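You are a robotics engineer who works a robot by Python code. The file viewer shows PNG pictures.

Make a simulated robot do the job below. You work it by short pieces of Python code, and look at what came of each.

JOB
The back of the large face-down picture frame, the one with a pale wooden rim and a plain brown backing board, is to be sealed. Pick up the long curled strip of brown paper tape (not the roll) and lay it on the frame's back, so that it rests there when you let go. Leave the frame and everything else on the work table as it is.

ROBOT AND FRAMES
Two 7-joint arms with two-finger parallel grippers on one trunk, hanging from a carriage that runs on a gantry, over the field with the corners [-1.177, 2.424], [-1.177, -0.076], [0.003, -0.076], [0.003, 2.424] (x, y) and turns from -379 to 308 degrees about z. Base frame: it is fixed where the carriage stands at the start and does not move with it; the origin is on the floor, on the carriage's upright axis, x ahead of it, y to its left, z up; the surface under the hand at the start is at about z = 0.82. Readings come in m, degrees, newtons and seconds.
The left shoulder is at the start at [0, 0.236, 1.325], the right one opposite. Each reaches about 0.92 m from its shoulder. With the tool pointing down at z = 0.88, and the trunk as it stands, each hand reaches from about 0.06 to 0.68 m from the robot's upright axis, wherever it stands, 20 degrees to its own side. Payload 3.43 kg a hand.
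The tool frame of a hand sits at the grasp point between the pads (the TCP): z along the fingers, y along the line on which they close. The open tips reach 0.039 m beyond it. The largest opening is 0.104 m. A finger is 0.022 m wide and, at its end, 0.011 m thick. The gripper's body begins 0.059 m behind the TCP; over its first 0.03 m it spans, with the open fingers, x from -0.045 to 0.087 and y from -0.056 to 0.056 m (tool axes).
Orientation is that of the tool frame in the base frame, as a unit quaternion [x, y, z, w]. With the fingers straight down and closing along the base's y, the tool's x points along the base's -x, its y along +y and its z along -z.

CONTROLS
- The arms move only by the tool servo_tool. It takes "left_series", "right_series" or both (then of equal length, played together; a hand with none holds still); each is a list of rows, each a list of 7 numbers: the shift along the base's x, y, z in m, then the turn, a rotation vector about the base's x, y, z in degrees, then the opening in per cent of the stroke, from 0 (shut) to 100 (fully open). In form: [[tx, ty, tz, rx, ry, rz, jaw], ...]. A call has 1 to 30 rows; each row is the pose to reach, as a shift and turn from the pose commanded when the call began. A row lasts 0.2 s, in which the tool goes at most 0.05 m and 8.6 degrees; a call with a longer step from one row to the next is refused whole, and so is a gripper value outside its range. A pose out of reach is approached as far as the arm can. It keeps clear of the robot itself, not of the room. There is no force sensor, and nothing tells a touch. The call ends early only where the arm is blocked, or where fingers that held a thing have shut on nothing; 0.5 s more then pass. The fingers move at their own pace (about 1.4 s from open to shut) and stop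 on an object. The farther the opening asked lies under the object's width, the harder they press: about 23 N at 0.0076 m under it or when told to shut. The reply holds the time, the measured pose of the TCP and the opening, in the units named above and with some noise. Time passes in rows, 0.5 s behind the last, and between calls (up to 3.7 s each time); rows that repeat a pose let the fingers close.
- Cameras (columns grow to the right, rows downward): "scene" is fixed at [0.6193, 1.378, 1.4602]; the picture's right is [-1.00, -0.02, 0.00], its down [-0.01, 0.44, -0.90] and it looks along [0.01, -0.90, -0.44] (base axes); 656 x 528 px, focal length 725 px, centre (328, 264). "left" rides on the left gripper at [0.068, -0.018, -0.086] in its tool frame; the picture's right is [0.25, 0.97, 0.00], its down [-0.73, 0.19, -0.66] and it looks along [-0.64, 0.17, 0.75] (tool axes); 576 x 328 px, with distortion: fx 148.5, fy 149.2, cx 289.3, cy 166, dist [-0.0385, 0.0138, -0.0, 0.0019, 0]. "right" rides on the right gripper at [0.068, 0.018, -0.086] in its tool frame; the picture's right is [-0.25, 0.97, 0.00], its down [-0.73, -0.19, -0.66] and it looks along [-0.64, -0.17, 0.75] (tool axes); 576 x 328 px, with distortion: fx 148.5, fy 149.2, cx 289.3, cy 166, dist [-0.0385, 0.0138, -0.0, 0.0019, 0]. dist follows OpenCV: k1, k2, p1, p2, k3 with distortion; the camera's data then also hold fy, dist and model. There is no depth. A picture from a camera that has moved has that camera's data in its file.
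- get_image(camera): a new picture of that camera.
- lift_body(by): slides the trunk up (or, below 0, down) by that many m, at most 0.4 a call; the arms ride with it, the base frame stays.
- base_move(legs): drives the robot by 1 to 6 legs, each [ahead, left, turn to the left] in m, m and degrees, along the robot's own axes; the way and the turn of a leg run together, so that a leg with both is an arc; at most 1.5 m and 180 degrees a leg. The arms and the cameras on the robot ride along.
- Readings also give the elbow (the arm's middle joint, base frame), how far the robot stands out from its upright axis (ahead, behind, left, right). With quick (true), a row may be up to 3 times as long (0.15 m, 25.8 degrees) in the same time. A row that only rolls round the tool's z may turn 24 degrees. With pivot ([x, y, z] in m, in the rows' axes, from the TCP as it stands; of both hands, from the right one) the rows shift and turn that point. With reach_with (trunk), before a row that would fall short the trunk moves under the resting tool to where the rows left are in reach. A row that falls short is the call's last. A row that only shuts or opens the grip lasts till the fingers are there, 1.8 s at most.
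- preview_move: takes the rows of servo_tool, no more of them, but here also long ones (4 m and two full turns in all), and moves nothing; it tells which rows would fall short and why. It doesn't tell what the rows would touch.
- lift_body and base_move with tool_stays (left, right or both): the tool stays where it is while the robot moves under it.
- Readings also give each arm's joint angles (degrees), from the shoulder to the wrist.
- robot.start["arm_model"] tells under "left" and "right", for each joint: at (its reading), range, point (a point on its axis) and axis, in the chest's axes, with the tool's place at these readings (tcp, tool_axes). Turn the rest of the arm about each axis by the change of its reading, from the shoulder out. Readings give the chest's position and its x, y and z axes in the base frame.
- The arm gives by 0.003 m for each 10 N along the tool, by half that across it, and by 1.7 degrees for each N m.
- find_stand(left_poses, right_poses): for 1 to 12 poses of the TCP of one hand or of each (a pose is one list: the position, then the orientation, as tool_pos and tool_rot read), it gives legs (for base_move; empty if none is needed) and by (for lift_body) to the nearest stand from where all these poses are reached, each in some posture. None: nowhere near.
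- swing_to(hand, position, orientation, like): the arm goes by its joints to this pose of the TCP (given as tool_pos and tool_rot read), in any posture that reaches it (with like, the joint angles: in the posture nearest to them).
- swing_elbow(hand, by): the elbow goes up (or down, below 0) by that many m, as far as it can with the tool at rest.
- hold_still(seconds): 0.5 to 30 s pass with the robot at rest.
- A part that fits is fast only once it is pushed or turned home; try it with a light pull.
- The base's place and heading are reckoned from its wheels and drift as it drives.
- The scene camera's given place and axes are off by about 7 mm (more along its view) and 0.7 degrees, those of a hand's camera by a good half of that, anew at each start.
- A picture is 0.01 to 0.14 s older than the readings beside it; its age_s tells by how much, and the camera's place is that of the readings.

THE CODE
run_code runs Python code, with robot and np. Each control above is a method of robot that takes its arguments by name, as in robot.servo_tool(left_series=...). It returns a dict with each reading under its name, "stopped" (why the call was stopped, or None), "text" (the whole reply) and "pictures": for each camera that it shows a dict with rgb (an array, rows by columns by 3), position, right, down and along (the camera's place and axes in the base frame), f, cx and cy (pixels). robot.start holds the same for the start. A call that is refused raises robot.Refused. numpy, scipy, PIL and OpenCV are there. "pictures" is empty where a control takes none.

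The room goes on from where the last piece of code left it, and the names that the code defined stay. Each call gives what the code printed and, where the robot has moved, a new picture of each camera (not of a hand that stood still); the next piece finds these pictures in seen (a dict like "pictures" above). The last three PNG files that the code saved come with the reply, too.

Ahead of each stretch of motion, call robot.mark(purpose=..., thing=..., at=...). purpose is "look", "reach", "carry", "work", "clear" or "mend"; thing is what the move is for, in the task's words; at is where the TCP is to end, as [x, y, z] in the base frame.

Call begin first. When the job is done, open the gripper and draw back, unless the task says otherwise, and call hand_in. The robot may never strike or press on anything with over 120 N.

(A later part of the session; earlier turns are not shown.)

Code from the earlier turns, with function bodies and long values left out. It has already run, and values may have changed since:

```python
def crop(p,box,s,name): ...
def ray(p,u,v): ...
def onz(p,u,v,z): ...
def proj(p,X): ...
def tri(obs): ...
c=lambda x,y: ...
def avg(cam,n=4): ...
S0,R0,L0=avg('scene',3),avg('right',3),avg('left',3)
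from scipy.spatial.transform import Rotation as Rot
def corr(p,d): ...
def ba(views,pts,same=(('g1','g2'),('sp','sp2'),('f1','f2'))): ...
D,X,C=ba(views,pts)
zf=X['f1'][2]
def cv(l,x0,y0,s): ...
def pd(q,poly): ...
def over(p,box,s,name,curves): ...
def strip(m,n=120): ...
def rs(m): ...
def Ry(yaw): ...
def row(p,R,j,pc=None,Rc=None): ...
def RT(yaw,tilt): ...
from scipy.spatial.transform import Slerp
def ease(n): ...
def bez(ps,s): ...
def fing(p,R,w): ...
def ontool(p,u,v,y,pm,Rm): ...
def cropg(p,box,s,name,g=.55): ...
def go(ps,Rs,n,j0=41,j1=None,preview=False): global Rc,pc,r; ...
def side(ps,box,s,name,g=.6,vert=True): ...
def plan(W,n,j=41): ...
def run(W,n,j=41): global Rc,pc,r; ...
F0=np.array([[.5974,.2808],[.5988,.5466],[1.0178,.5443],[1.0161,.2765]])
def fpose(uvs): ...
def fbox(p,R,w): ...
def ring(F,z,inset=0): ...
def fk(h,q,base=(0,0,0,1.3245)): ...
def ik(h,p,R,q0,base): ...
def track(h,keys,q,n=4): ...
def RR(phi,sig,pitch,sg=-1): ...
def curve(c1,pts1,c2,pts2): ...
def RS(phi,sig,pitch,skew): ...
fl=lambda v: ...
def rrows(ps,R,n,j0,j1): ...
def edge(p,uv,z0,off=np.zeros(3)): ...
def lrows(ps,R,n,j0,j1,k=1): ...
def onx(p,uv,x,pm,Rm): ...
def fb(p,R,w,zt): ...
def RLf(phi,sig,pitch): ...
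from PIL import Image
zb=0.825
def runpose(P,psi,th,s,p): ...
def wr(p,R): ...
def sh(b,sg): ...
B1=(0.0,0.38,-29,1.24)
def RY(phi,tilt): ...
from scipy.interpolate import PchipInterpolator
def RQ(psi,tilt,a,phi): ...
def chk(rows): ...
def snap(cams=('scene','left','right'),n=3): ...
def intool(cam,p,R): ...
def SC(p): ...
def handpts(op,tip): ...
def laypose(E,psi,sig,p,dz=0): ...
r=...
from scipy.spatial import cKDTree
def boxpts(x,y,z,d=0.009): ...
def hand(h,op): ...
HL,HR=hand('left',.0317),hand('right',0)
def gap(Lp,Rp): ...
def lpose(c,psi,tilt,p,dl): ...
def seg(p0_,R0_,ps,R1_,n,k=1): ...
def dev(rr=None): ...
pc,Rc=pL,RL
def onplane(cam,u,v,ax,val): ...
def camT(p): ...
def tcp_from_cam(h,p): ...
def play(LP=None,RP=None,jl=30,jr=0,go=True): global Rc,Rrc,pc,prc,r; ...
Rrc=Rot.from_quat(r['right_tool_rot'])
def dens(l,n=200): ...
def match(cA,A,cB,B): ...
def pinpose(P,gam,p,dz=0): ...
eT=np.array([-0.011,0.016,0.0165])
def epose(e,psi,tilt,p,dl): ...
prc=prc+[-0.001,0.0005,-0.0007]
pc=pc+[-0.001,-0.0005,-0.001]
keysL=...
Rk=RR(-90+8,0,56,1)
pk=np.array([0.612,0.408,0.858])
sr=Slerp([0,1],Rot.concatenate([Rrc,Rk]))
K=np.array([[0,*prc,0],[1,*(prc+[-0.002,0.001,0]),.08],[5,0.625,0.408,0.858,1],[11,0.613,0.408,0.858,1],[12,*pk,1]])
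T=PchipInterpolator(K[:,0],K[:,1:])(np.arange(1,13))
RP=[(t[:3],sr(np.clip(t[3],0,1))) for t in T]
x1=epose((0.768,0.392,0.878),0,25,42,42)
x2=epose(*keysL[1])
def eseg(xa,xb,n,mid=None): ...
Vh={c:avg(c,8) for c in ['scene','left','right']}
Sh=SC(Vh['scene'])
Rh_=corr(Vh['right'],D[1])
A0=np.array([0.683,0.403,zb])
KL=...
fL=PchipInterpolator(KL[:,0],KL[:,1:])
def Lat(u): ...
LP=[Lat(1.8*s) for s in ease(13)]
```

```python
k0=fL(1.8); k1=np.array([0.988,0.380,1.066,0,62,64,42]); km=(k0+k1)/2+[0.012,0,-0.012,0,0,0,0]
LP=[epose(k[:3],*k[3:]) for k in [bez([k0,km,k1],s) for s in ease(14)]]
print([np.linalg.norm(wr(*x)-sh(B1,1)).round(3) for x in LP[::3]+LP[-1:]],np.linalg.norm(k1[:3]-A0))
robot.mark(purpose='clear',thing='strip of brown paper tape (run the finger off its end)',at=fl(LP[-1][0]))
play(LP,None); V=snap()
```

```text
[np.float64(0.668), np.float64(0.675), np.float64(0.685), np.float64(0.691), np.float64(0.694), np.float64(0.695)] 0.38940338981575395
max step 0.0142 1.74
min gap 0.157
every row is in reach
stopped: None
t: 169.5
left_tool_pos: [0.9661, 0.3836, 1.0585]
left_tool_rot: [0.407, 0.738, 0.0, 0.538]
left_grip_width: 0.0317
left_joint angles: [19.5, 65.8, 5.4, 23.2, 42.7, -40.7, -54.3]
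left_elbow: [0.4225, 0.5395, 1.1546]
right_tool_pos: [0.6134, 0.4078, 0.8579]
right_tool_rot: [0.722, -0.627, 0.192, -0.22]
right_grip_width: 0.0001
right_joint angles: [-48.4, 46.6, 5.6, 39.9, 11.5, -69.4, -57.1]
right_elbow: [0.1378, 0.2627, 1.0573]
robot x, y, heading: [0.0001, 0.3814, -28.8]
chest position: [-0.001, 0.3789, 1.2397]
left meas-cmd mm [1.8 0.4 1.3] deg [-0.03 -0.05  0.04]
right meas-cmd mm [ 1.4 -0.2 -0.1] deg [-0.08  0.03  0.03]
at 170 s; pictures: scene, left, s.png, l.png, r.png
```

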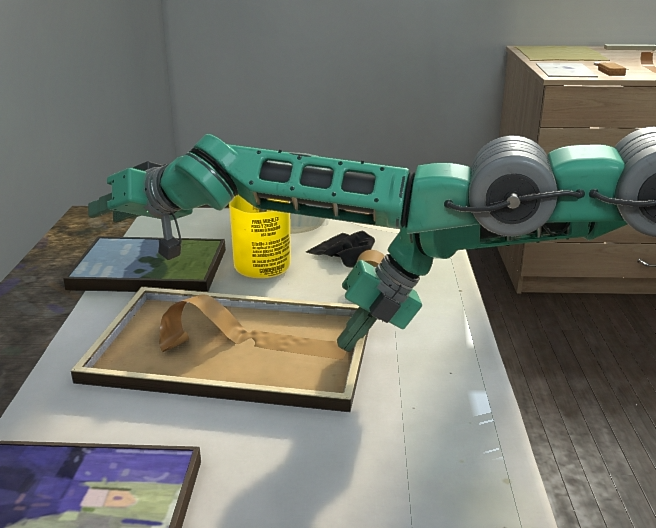

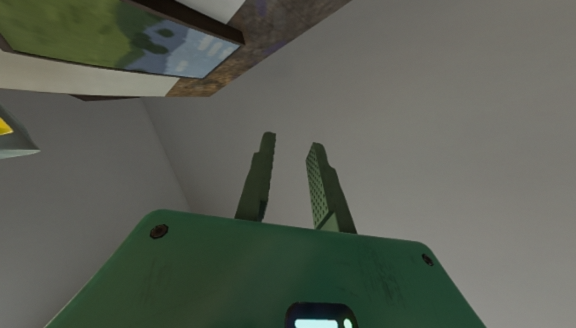

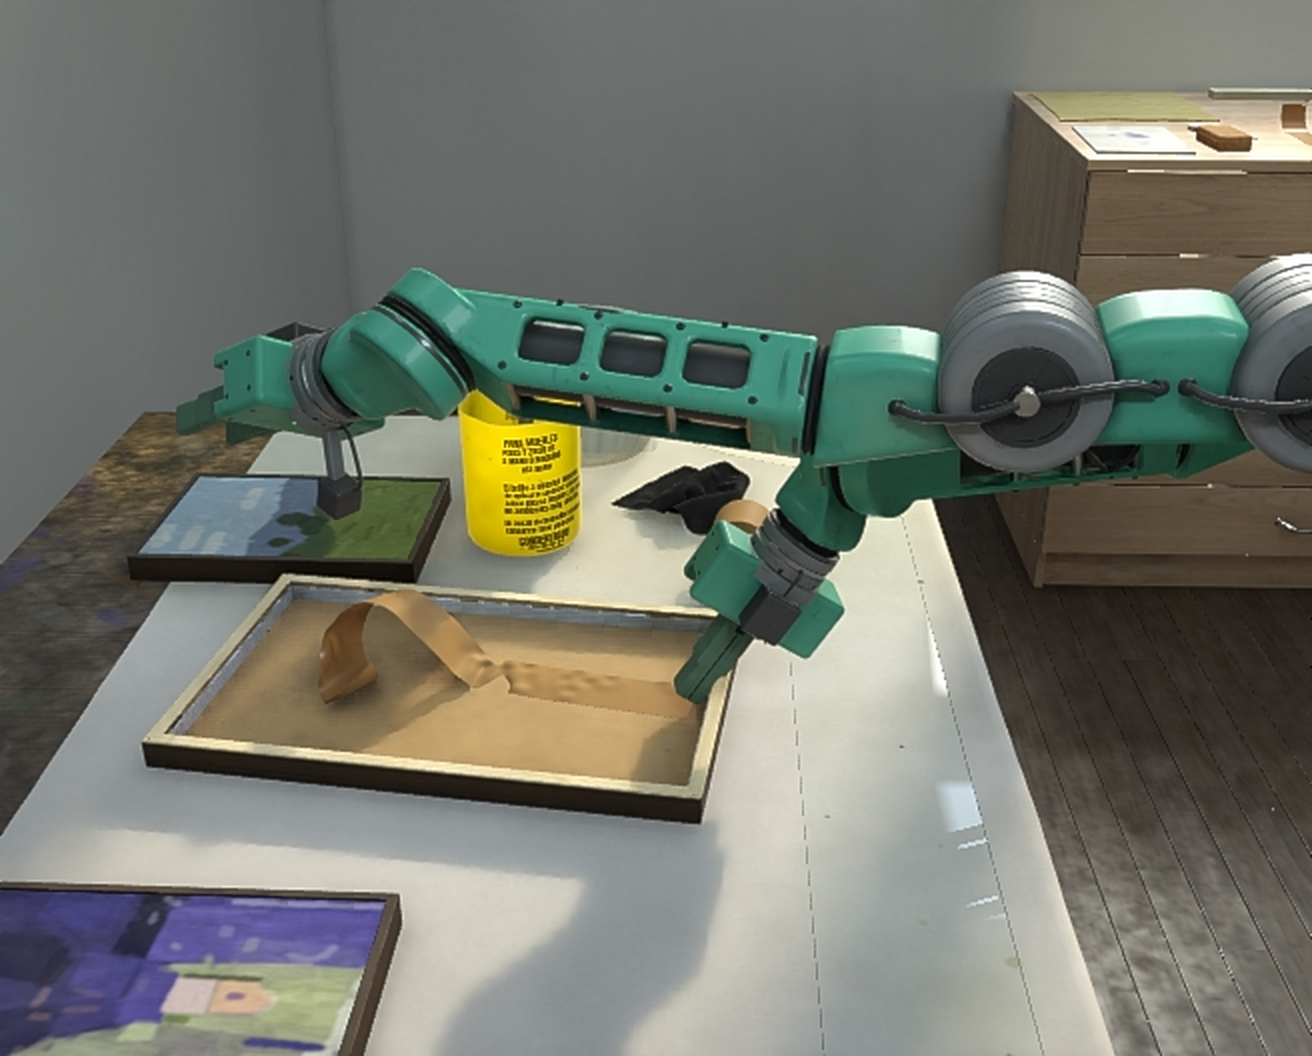

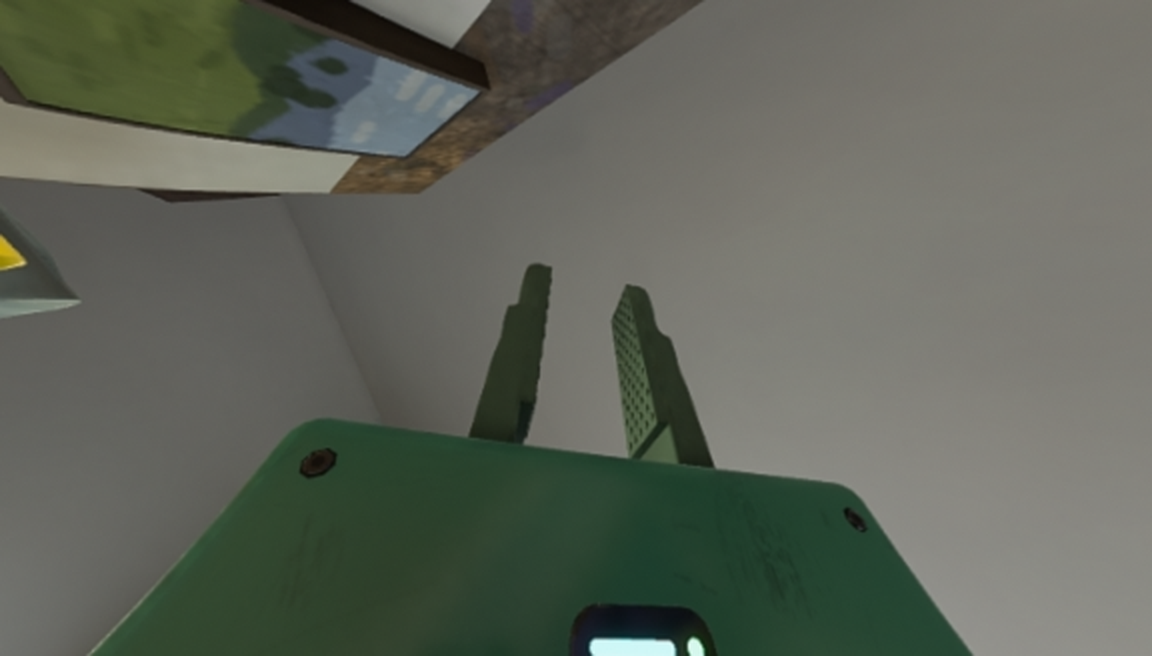

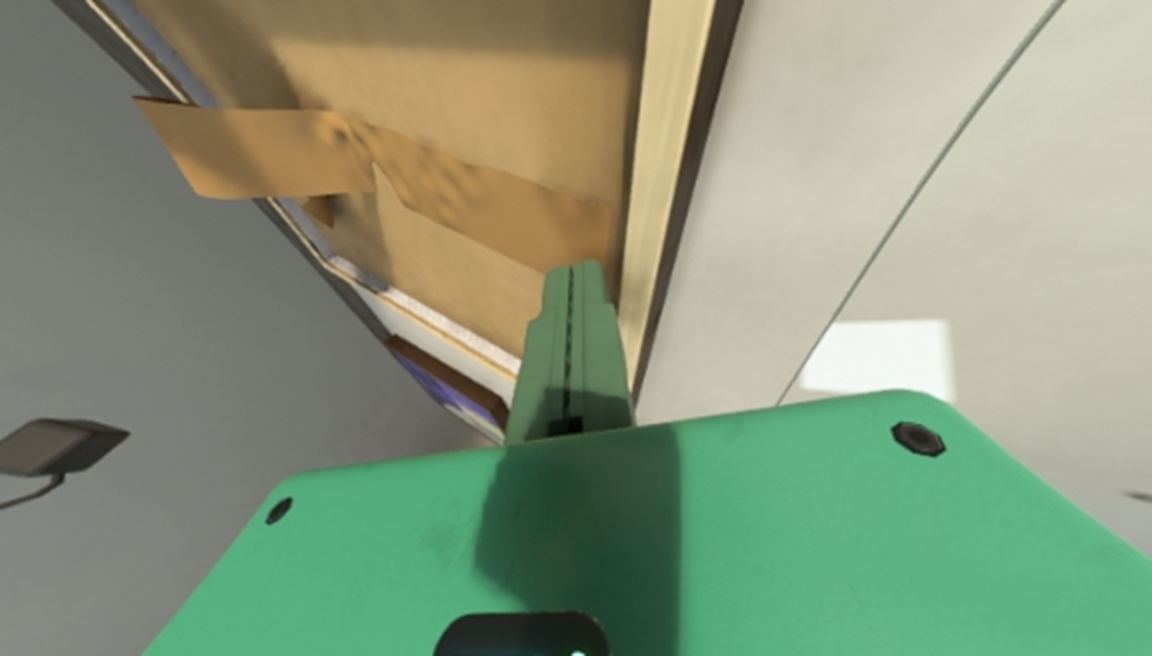

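```python
Vi={c:avg(c,10) for c in ['scene','right']}
Si=SC(Vi['scene']); Ri=corr(Vi['right'],D[1])
cropg(Si,(145,280,365,380),6,'sz.png',0.9)
cropg(Vi['right'],(130,35,320,150),7,'rz.png',0.9)
over(Si,(50,220,390,420),4,'s2.png',[ring(F0,zf)])
F=fpose([(369.5,306.0),(351.0,396.0),(70.3,370.3),(140.3,287.0)])
```

```text
[[0.5824 0.2874]
 [0.6132 0.5448]
 [1.0302 0.4952]
 [0.9958 0.2311]] 
corner moves [0.0163 0.0145 0.0506 0.0498] centre [-0.0021 -0.0225] turn -6.80735675571 sides [0.4172 0.2593 0.4199 0.2664]
at 170 s; pictures: sz.png, rz.png, s2.png
```

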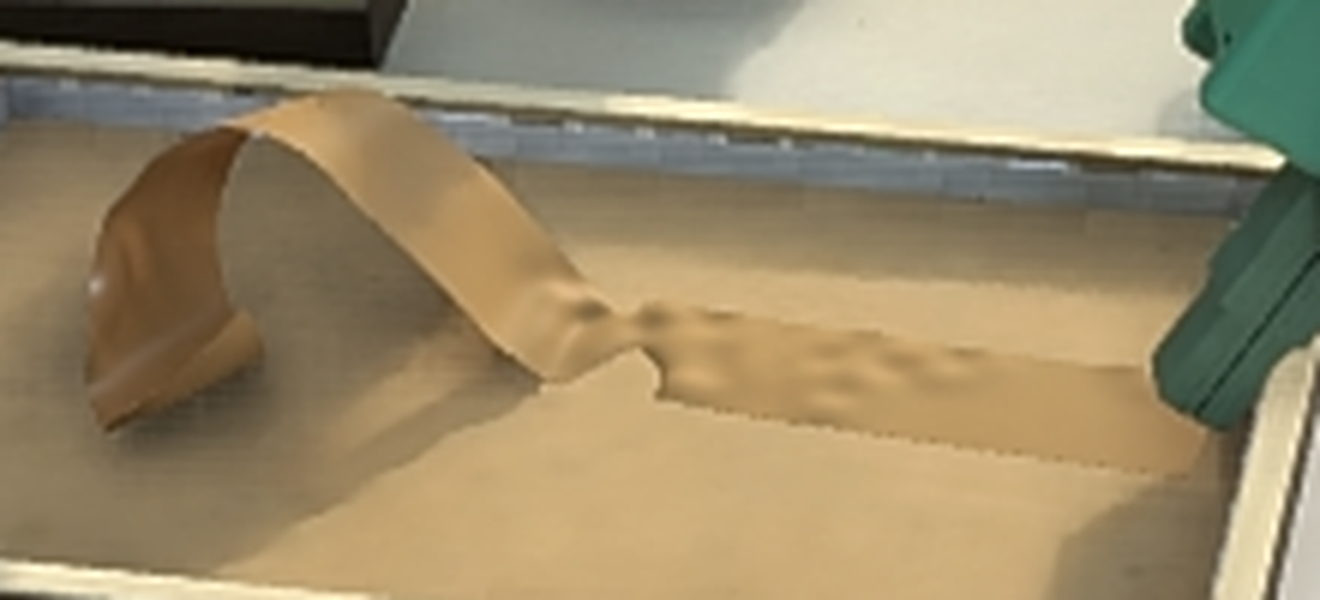

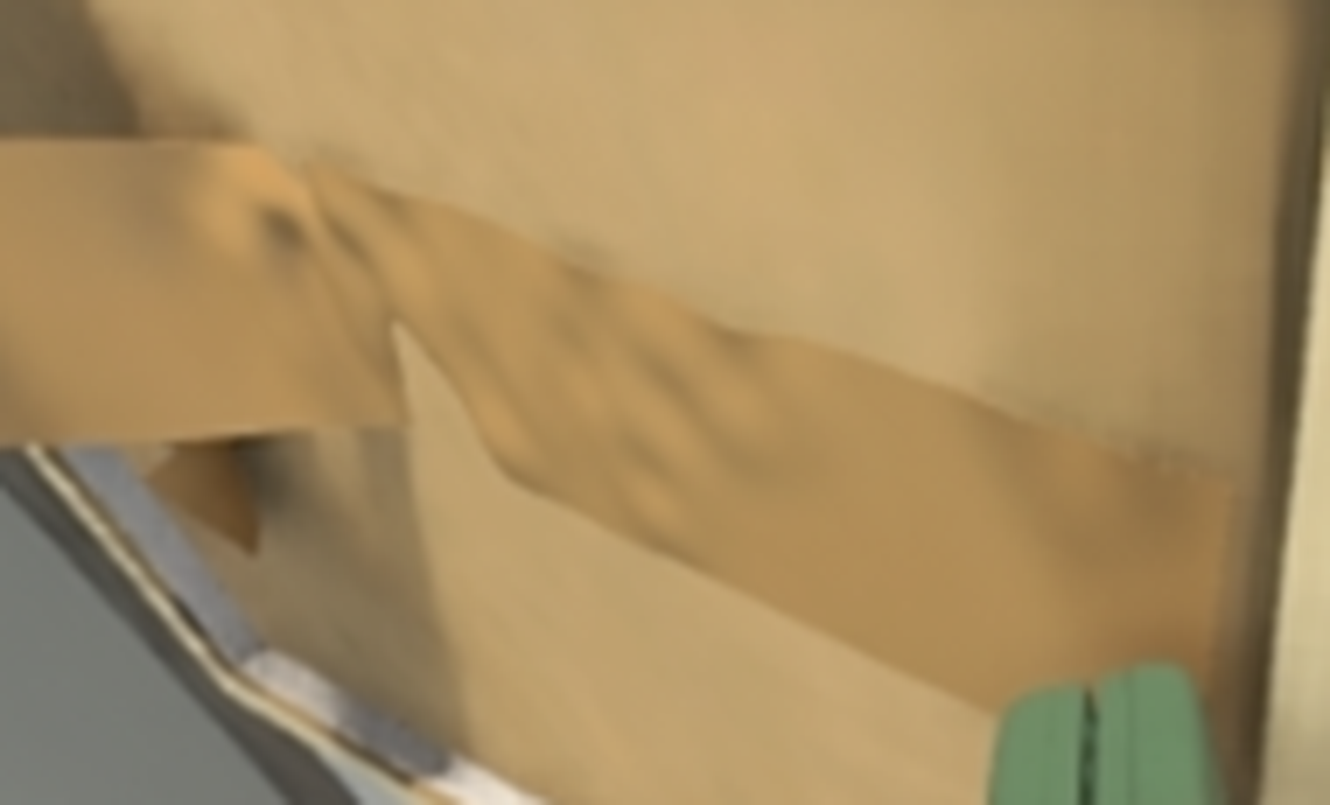

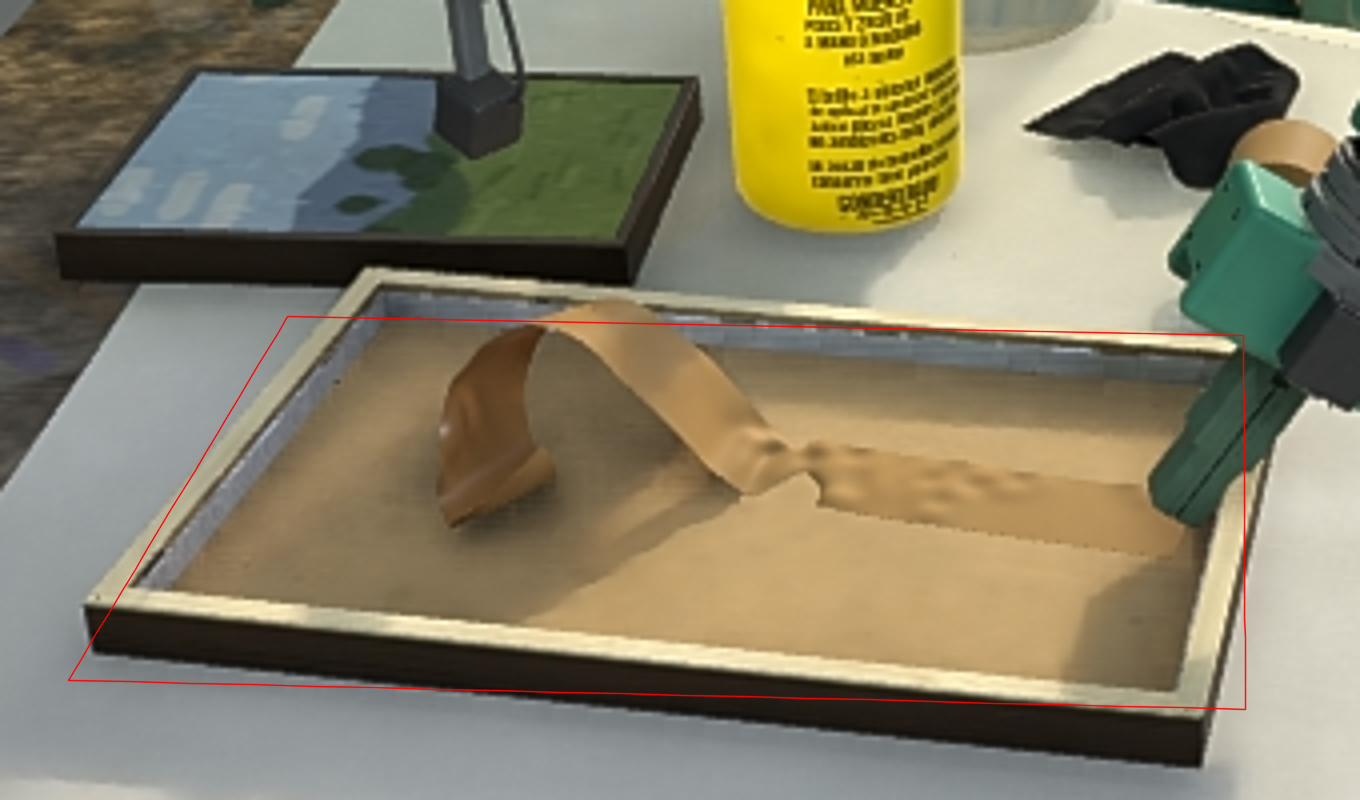

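```python
print('hook corner',tri([(Si,162.0,351.5),(Ri,166.2,113.8)]),onz(Si,162,351.5,zb),onz(Si,188.3,338,0.835))
print('arch top',tri([(Si,187,301.5),(Ri,98,96.5)]))
print('small picture front-bottom',onz(Si,207.5,290.5,0.82),onz(Si,65,289.5,0.82))
a=Vi['scene']['rgb'].astype(float); b=np.asarray(S0['rgb'] if isinstance(S0,dict) else S0).astype(float)
Image.fromarray(np.clip(128+(a-b)*1.5,0,255).astype(np.uint8)).crop((0,140,480,528)).resize((1200,970),Image.BICUBIC).save('d.png')
Rq=RR(-95,0,38,-1); tipL=np.array([0,-0.027,0.030])
def qpose(x,y,z): return np.array([x,y,z])-Rq.apply(tipL),Rq
xq=qpose(0.928,0.470,0.856)
LP=seg(pc,Rc,[pc+[-0.03,0.06,-0.01],xq[0]+[0,0.003,0.08],xq[0]],Rq,18,1.25)
pRb=np.array([0.42,0.22,1.08])
RP=seg(prc,Rrc,[prc+[0.012,0,0.06],prc+[-0.02,-0.02,0.17],pRb],Rrc,18)
jr=[0]*7+[15*i for i in range(1,7)]+[100]
arch=np.array([[0.85,0.39,0.905],[0.89,0.40,0.88],[0.905,0.44,0.83],[0.81,0.39,0.86]])
print([round(cKDTree(R.apply(HL)+p).query(arch)[0].min(),3) for p,R in LP[6::2]+[qpose(0.928,0.47,0.832)]])
for p,R in RP[:6]: print(p)
print([np.linalg.norm(wr(*x)-sh(B1,1)).round(3) for x in (xq,qpose(0.928,0.47,0.832),qpose(0.918,0.513,0.832))])
play(LP,RP,jr=jr,go=False)
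track('left',[(pc,Rc,B1),(*LP[9],B1),(*xq,B1)],np.array(r['left_joint angles']));track('right',[(prc,Rrc,B1),(*RP[9],B1),(*RP[-1],B1)],np.array(r['right_joint angles']));
```

```text
hook corner (array([0.91  , 0.4282, 0.8348]), [np.float64(0.0010103312246235955), np.float64(0.0010103312246238932)]) [0.9139 0.415  0.825 ] [0.8762 0.3896 0.835 ]
arch top (array([0.8773, 0.3707, 0.894 ]), [np.float64(0.0019155146421239273), np.float64(0.0019155146421237228)])
small picture front-bottom [0.8807 0.2004 0.82  ] [1.1466 0.205  0.82  ]
[np.float64(0.12), np.float64(0.101), np.float64(0.078), np.float64(0.068), np.float64(0.049), np.float64(0.037), np.float64(0.023)]
[0.6123 0.408  0.8596]
[0.6131 0.4079 0.8643]
[0.6139 0.4076 0.8721]
[0.6142 0.4068 0.8829]
[0.6135 0.405  0.8966]
[0.6108 0.4017 0.9129]
[np.float64(0.68), np.float64(0.688), np.float64(0.674)]
max step 0.0171 5.58
max step 0.0367 0.0
min gap 0.153
every row is in reach
left [ 21.  45.  17.  39.  21. -56. -64.] err 0.0 elbow [0.39 0.55 1.08] wrist [0.76 0.5  1.12]
left [ 20.  46.  10.  35.   6. -44. -72.] err 0.0 elbow [0.38 0.54 1.07] wrist [0.75 0.49 1.03]
right [-46.  31.  23.  62.  26. -99. -51.] err 0.0 elbow [0.11 0.24 1.04] wrist [0.45 0.35 1.17]
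right [ -33.    1.   46.   93.   52. -134.  -43.] err 0.0 elbow [0.03 0.18 0.99] wrist [0.3  0.2  1.26]
at 170 s; pictures: scene, d.png
```

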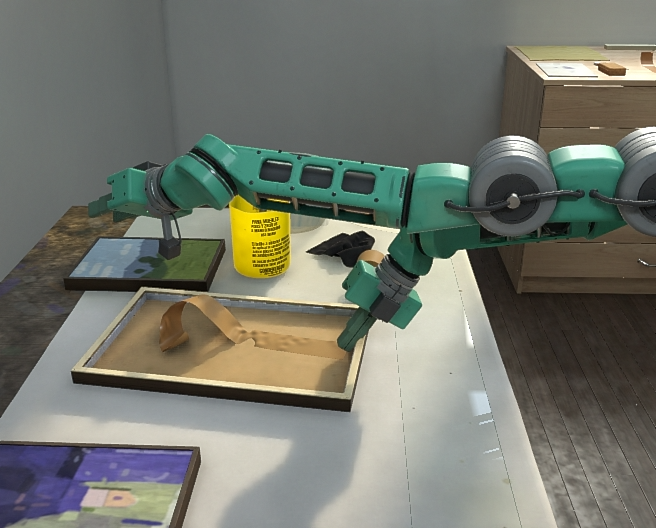

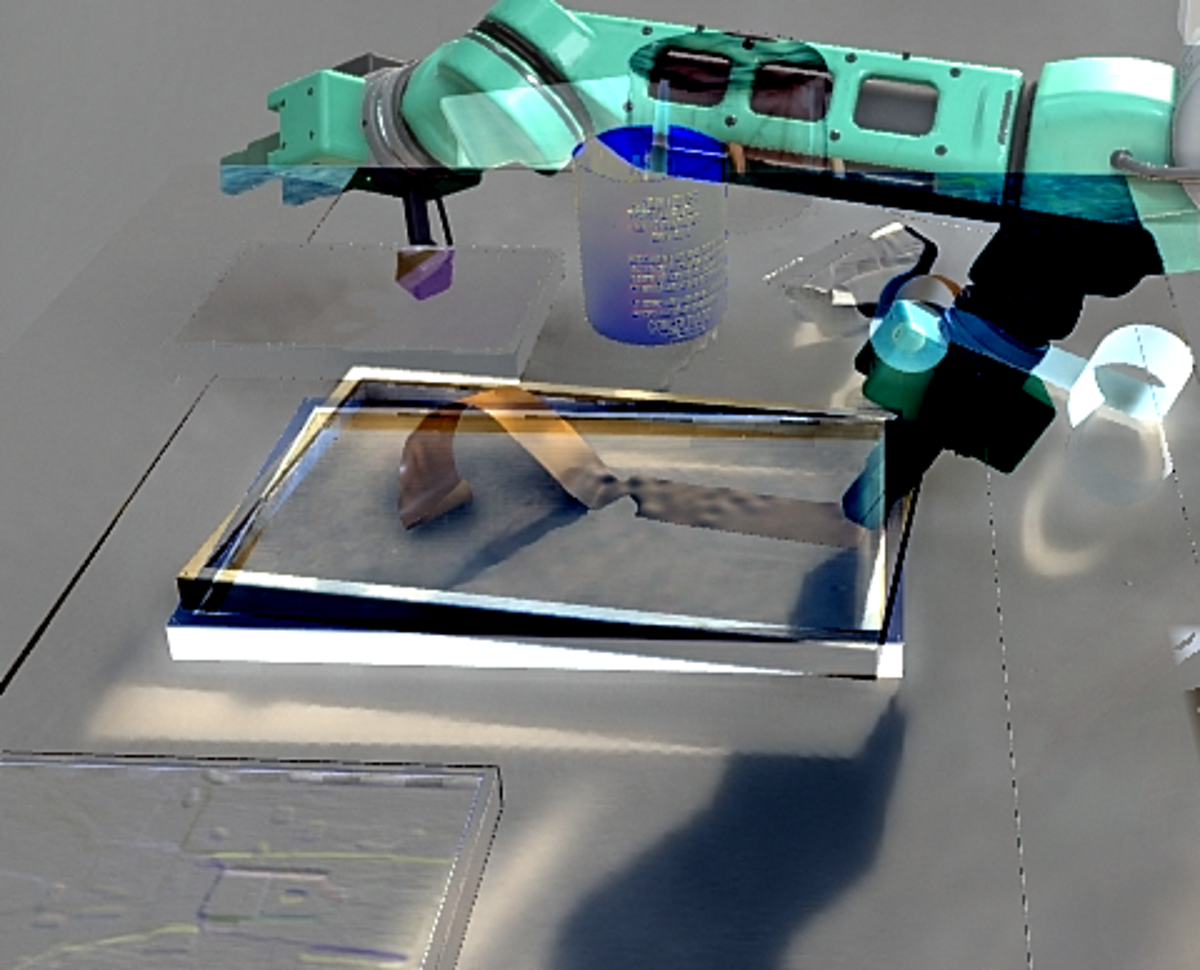

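```python
robot.mark(purpose='mend',thing='picture frame (slide it back to its place)',at=fl(xq[0]))
play(LP,RP,jr=jr); V=snap()
```

```text
max step 0.0171 5.58
max step 0.0367 0.0
min gap 0.153
every row is in reach
stopped: None
t: 174.6
left_tool_pos: [0.9217, 0.4705, 0.8964]
left_tool_rot: [0.663, 0.605, 0.299, 0.323]
left_grip_width: 0.0317
left_joint angles: [19.6, 45.5, 12.0, 32.0, 6.0, -43.6, -72.2]
left_elbow: [0.3819, 0.5433, 1.0691]
right_tool_pos: [0.4201, 0.2209, 1.0814]
right_tool_rot: [0.721, -0.627, 0.193, -0.222]
right_grip_width: 0.1043
right_joint angles: [-33.0, 0.8, 46.1, 93.3, 52.4, -134.9, -42.1]
right_elbow: [0.0336, 0.1835, 0.9917]
robot x, y, heading: [0.0002, 0.3814, -28.8]
chest position: [-0.0008, 0.3801, 1.2375]
left meas-cmd mm [ 0.7 -0.1  0.7] deg [ 0.3  -0.27 -0.08]
right meas-cmd mm [0.1 0.9 1.4] deg [ 0.04 -0.22 -0.02]
at 175 s; pictures: scene, right, left, s.png, l.png, r.png
```

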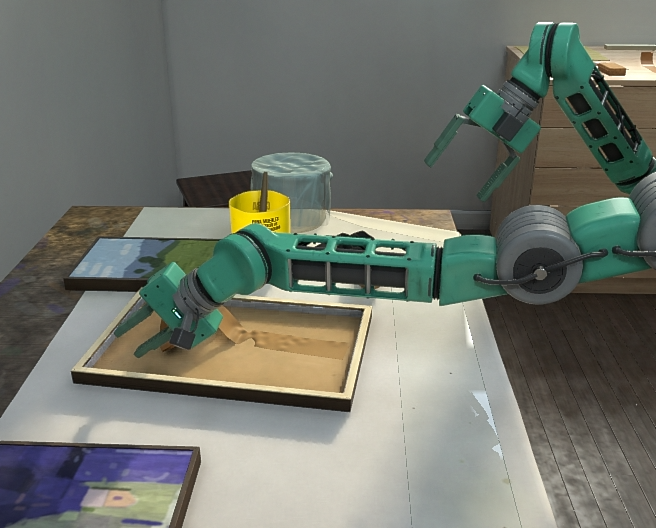

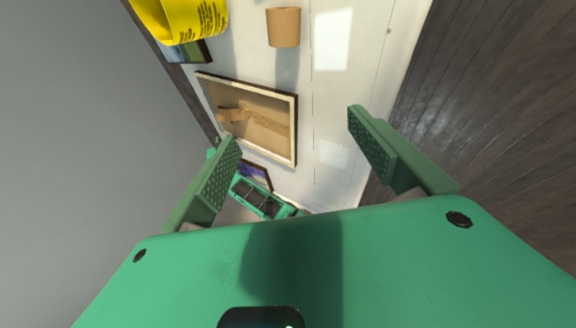

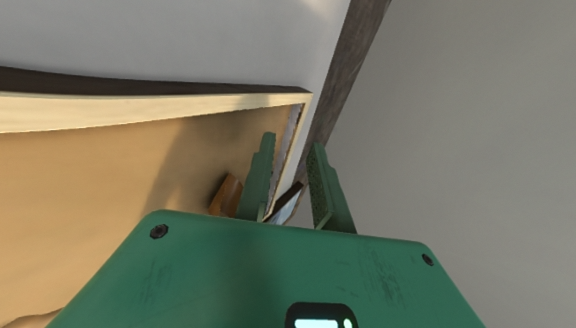

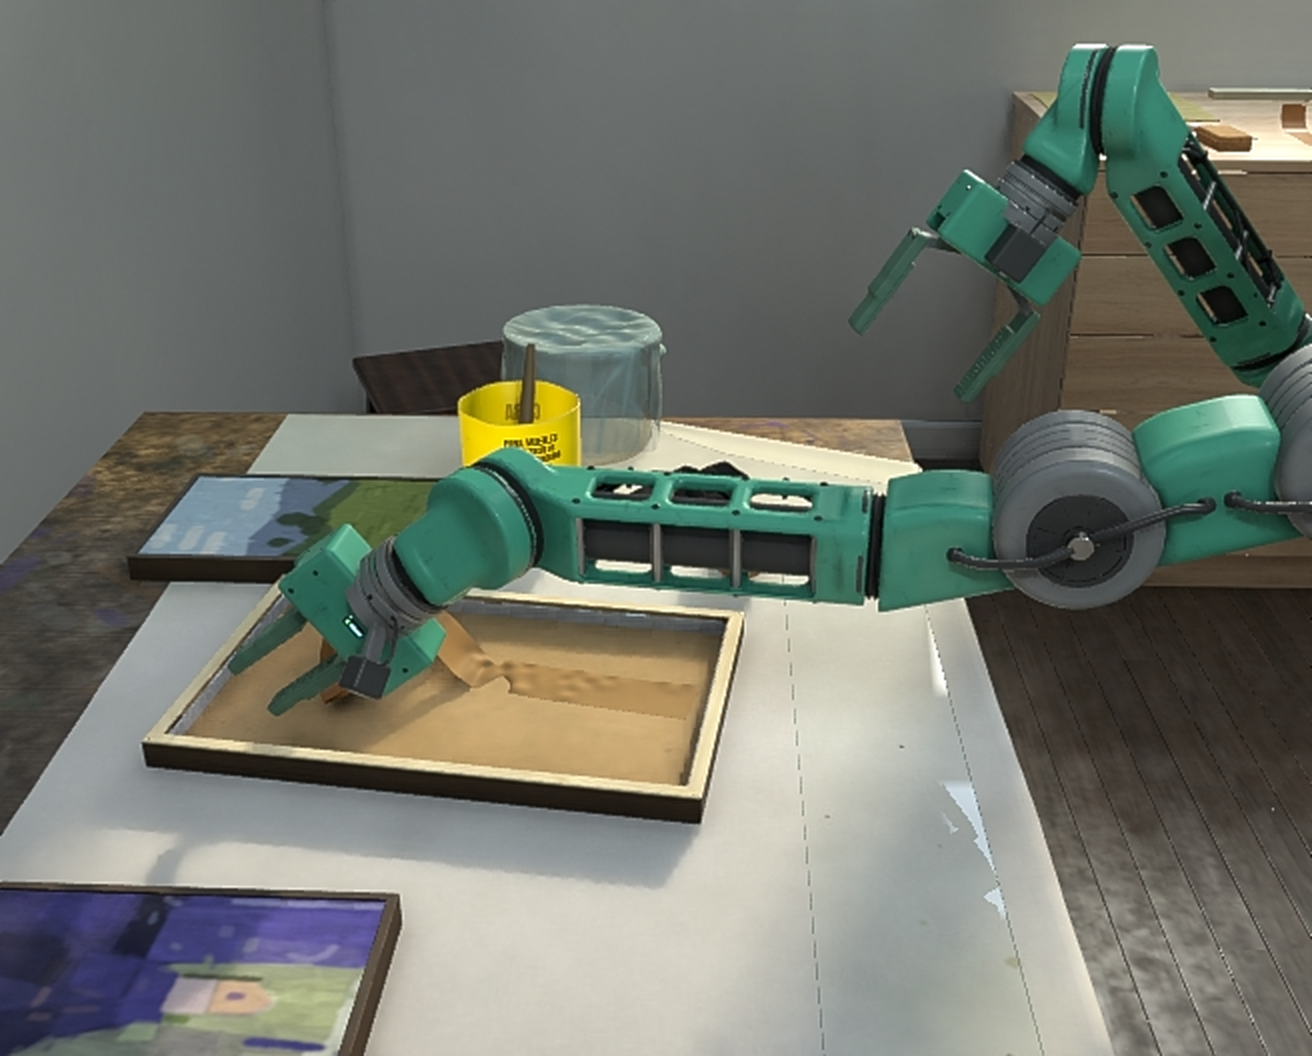

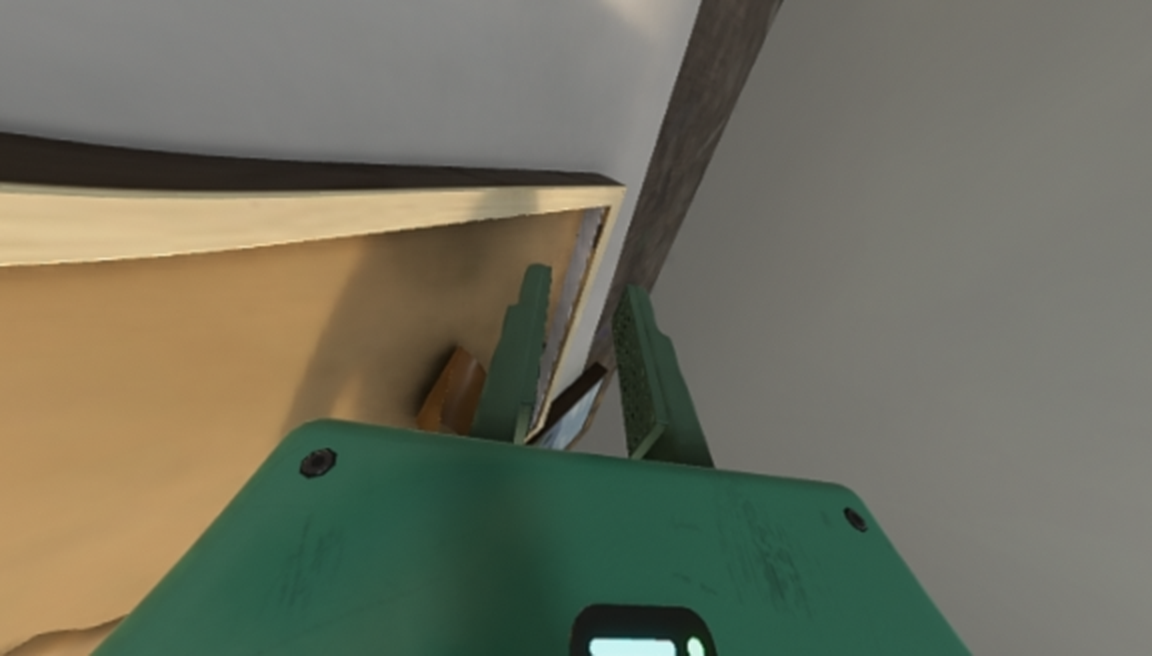

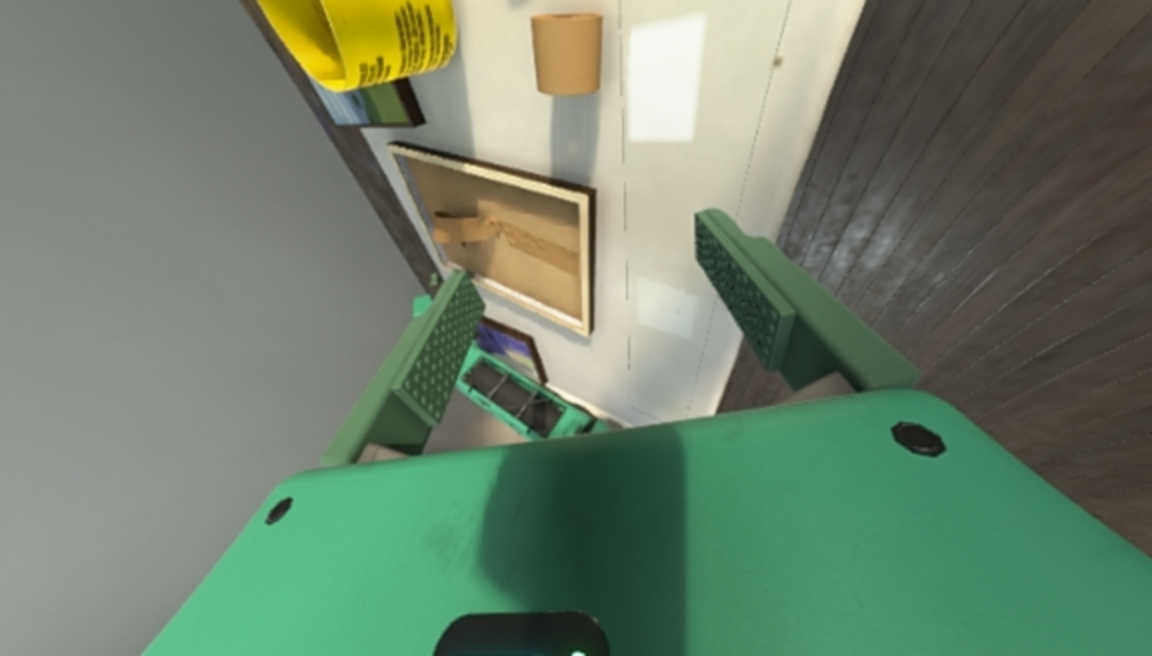

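```python
Lj=corr(V['left'],D[2]); Sj=SC(V['scene'])
for uv in np.array([(10,266),(200,252),(400,230),(609,205)])/2-.5: print('inner',onz(Lj,*uv,zf))
for uv in np.array([(10,182),(200,191),(400,190),(626,186)])/2-.5: print('outer',onz(Lj,*uv,zf))
for uv in np.array([(10,133),(200,156),(400,166),(603,174)])/2-.5: print('bottom',onz(Lj,*uv,0.8205))
print('hook',tri([(Sj,162.0,351.5),(Lj,229,172.5)]))
print('tip',tri([(Sj,137.0,357.5),(Lj,264.5,132.5)]),pc+Rc.apply([0.011,-0.027,0.030]))
F=fpose([(372.0,305.7),(351.0,398.0),(70.3,370.3),(140.3,287.0)])
over(Sj,(50,270,390,420),4,'sz.png',[ring(F,zf),ring(F0,zf)])
```

```text
inner [0.8259 0.5041 0.8417]
inner [0.8433 0.5019 0.8417]
inner [0.8849 0.4959 0.8417]
inner [1.0135 0.4786 0.8417]
outer [0.8334 0.5158 0.8417]
outer [0.8491 0.5135 0.8417]
outer [0.8876 0.5078 0.8417]
outer [1.029  0.488  0.8417]
bottom [0.8354 0.5157 0.8205]
bottom [0.8536 0.5128 0.8205]
bottom [0.8989 0.5064 0.8205]
bottom [1.0328 0.4877 0.8205]
hook (array([0.9279, 0.3687, 0.7942]), [np.float64(0.0003152013353621927), np.float64(0.00031520133536226035)])
tip (array([0.9375, 0.4668, 0.8487]), [np.float64(0.0010597468377021514), np.float64(0.0010597468377018836)]) [0.929 0.481 0.856]
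[[0.5781 0.2862]
 [0.6132 0.5494]
 [1.0302 0.4952]
 [0.9958 0.2311]] 
corner moves [0.02   0.0147 0.0506 0.0498] centre [-0.0032 -0.0216] turn -7.056002795476514 sides [0.4213 0.2656 0.4205 0.2664]
at 175 s; pictures: sz.png
```

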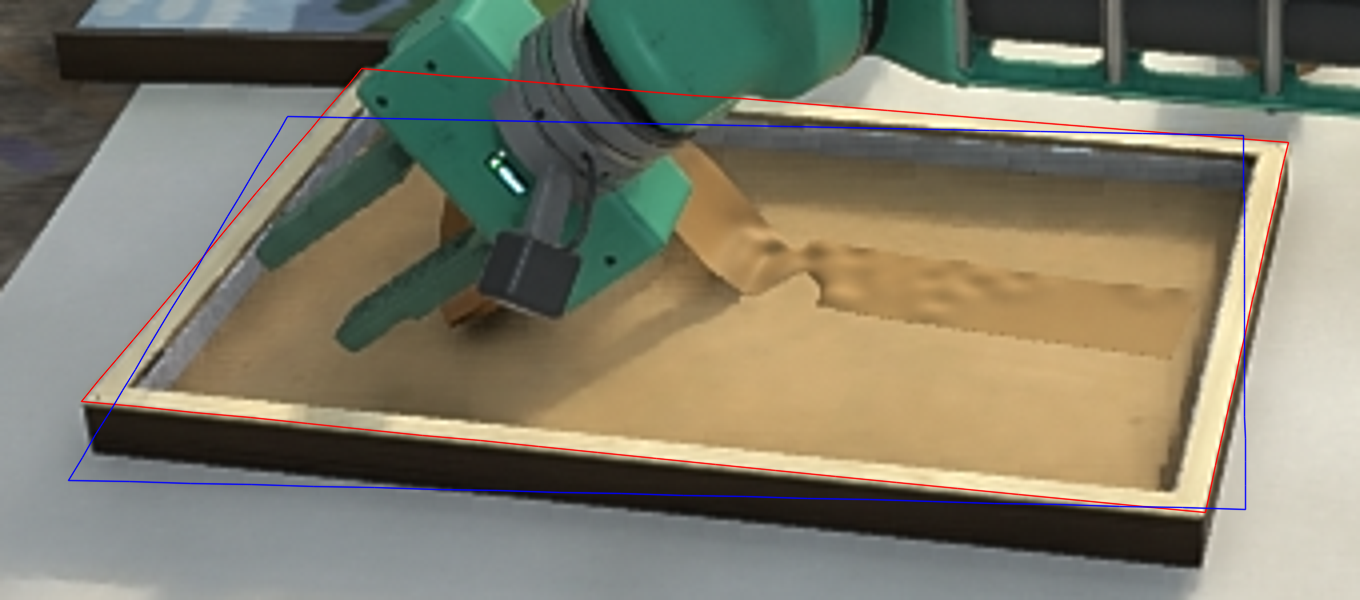

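```python
K=np.array([[0,0.928,0.470,0.856],[1,0.928,0.470,0.853],[4,0.928,0.472,0.834],[6,0.928,0.4765,0.832],[8,0.9275,0.481,0.832],[13,0.921,0.505,0.832],[16,0.919,0.512,0.832]])
T=PchipInterpolator(K[:,0],K[:,1:])(np.arange(1,17)); LP=[qpose(*t) for t in T]
robot.mark(purpose='mend',thing='picture frame (slide it back to its place)',at=fl(LP[-1][0]))
play(LP,None); V=snap()
```

```text
max step 0.008 0.0
min gap 0.341
every row is in reach
stopped: None
t: 178.1
left_tool_pos: [0.9117, 0.5116, 0.8724]
left_tool_rot: [0.661, 0.607, 0.296, 0.325]
left_grip_width: 0.0317
left_joint angles: [23.2, 40.5, 13.4, 34.8, 10.7, -42.4, -78.5]
left_elbow: [0.3676, 0.563, 1.0486]
right_tool_pos: [0.4205, 0.2206, 1.0817]
right_tool_rot: [0.721, -0.627, 0.193, -0.222]
right_grip_width: 0.1043
right_joint angles: [-33.0, 0.8, 46.2, 93.3, 52.4, -134.9, -42.0]
right_elbow: [0.0336, 0.1835, 0.9917]
robot x, y, heading: [0.0002, 0.3814, -28.8]
chest position: [-0.0012, 0.3776, 1.2379]
left meas-cmd mm [-0.3 -1.   0.7] deg [-0.2  -0.18  0.03]
right meas-cmd mm [0.5 0.6 1.7] deg [ 0.04 -0.22 -0.02]
at 178 s; pictures: scene, left, s.png, l.png, r.png
```

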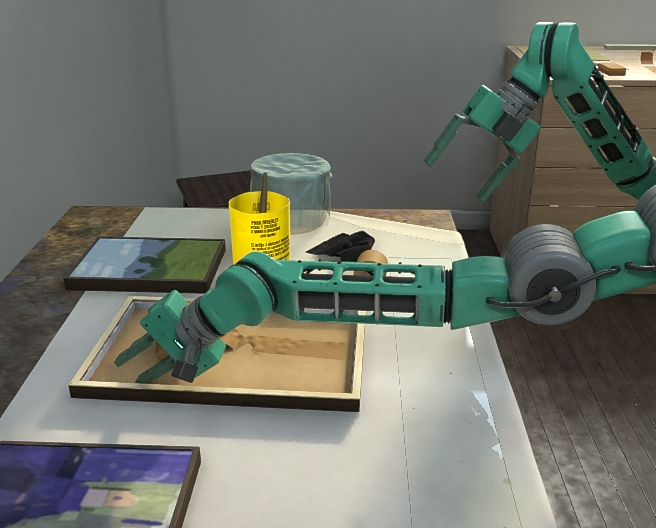

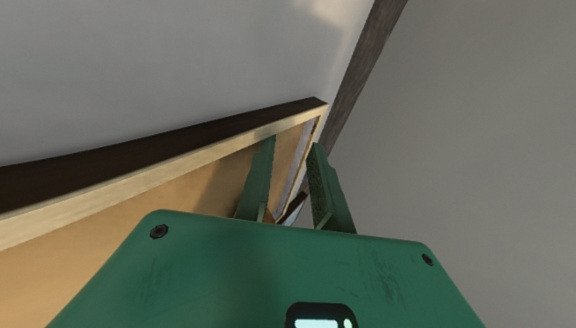

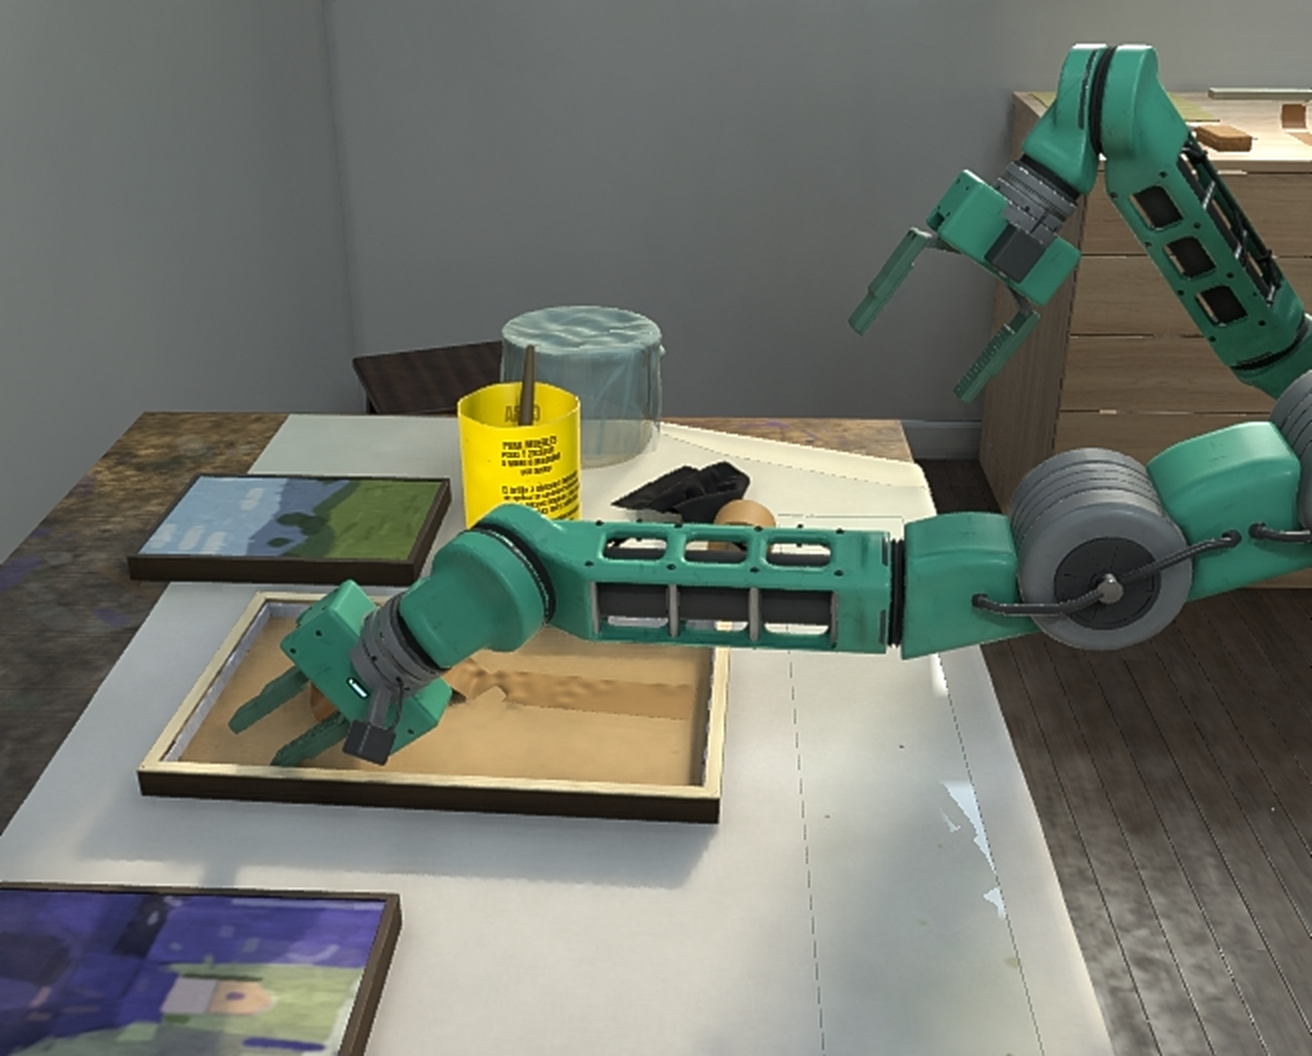

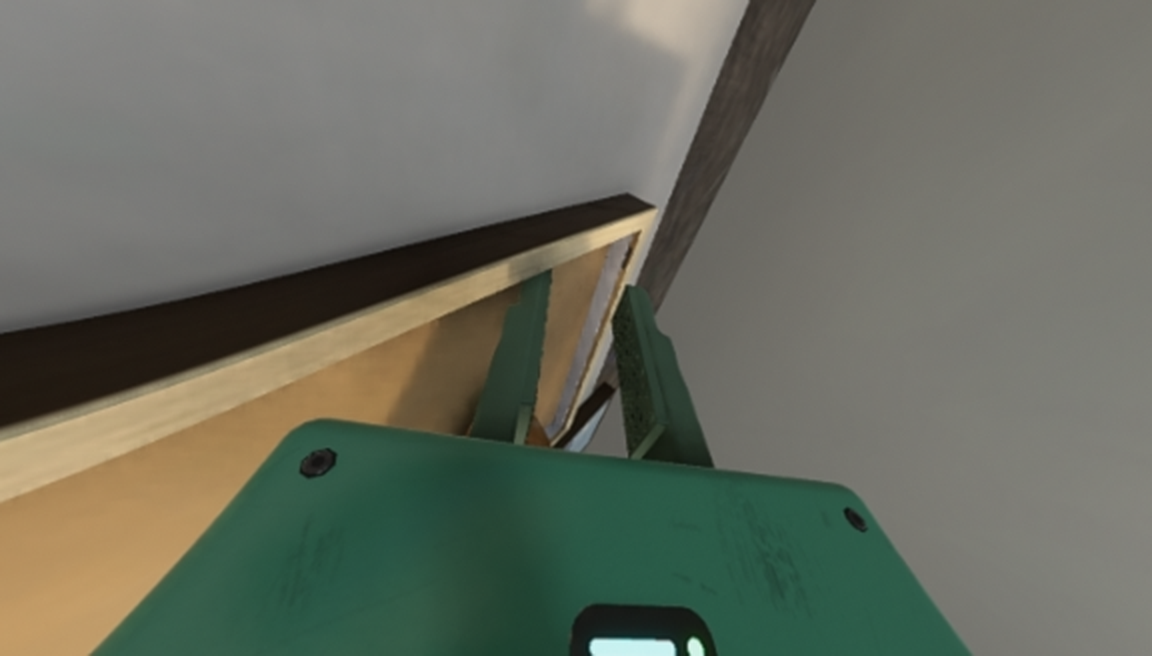

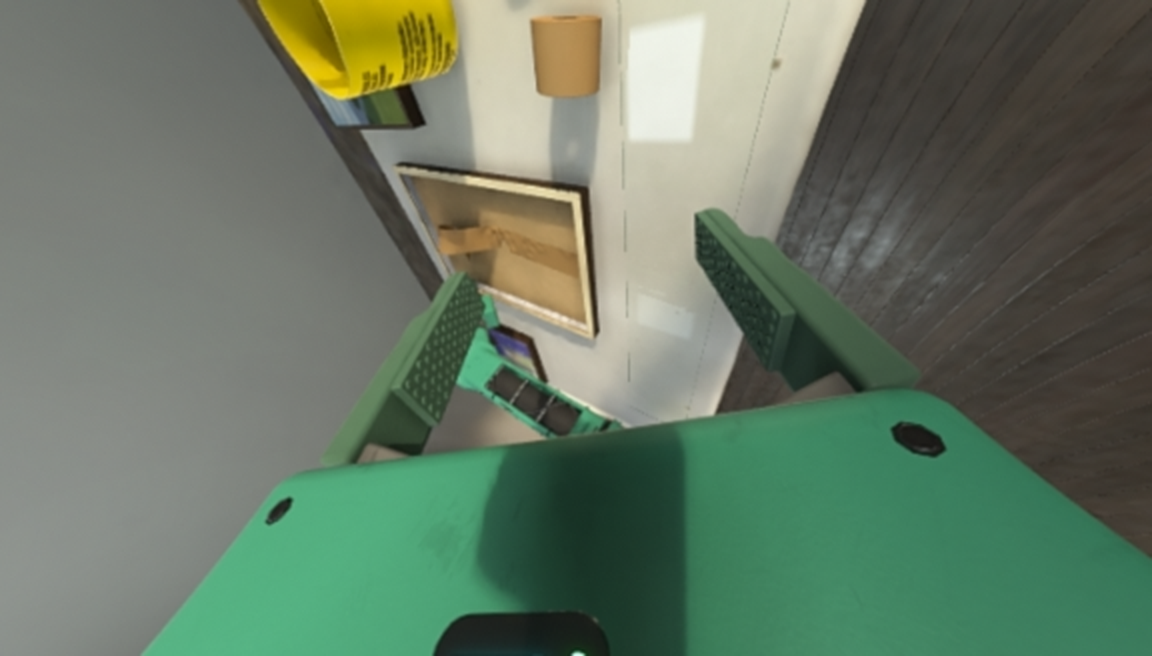

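```python
Vk={c:avg(c,6) for c in ['scene','right']}; Sk=SC(Vk['scene'])
for uv,f0 in zip(np.array([(720,793),(137,771),(257,592)])/2-.5,F0[1:]): print('corner',onz(Sk,*uv,zf),onz(Sk,*uv,zf)[:2]-f0)
over(Sk,(50,270,390,420),4,'sz.png',[ring(F0,zf)])
side([C['S'],V['scene'],Vk['scene']],(200,140,420,270),3,'d.png',0.9)
side([V['right'],Vk['right']],(110,0,330,100),5,'rz.png',0.9)
```

```text
corner [0.6013 0.5444 0.8417] [ 0.0025 -0.0022]
corner [1.0205 0.5318 0.8417] [ 0.0027 -0.0125]
corner [1.0091 0.2635 0.8417] [-0.007 -0.013]
at 178 s; pictures: sz.png, d.png, rz.png
```

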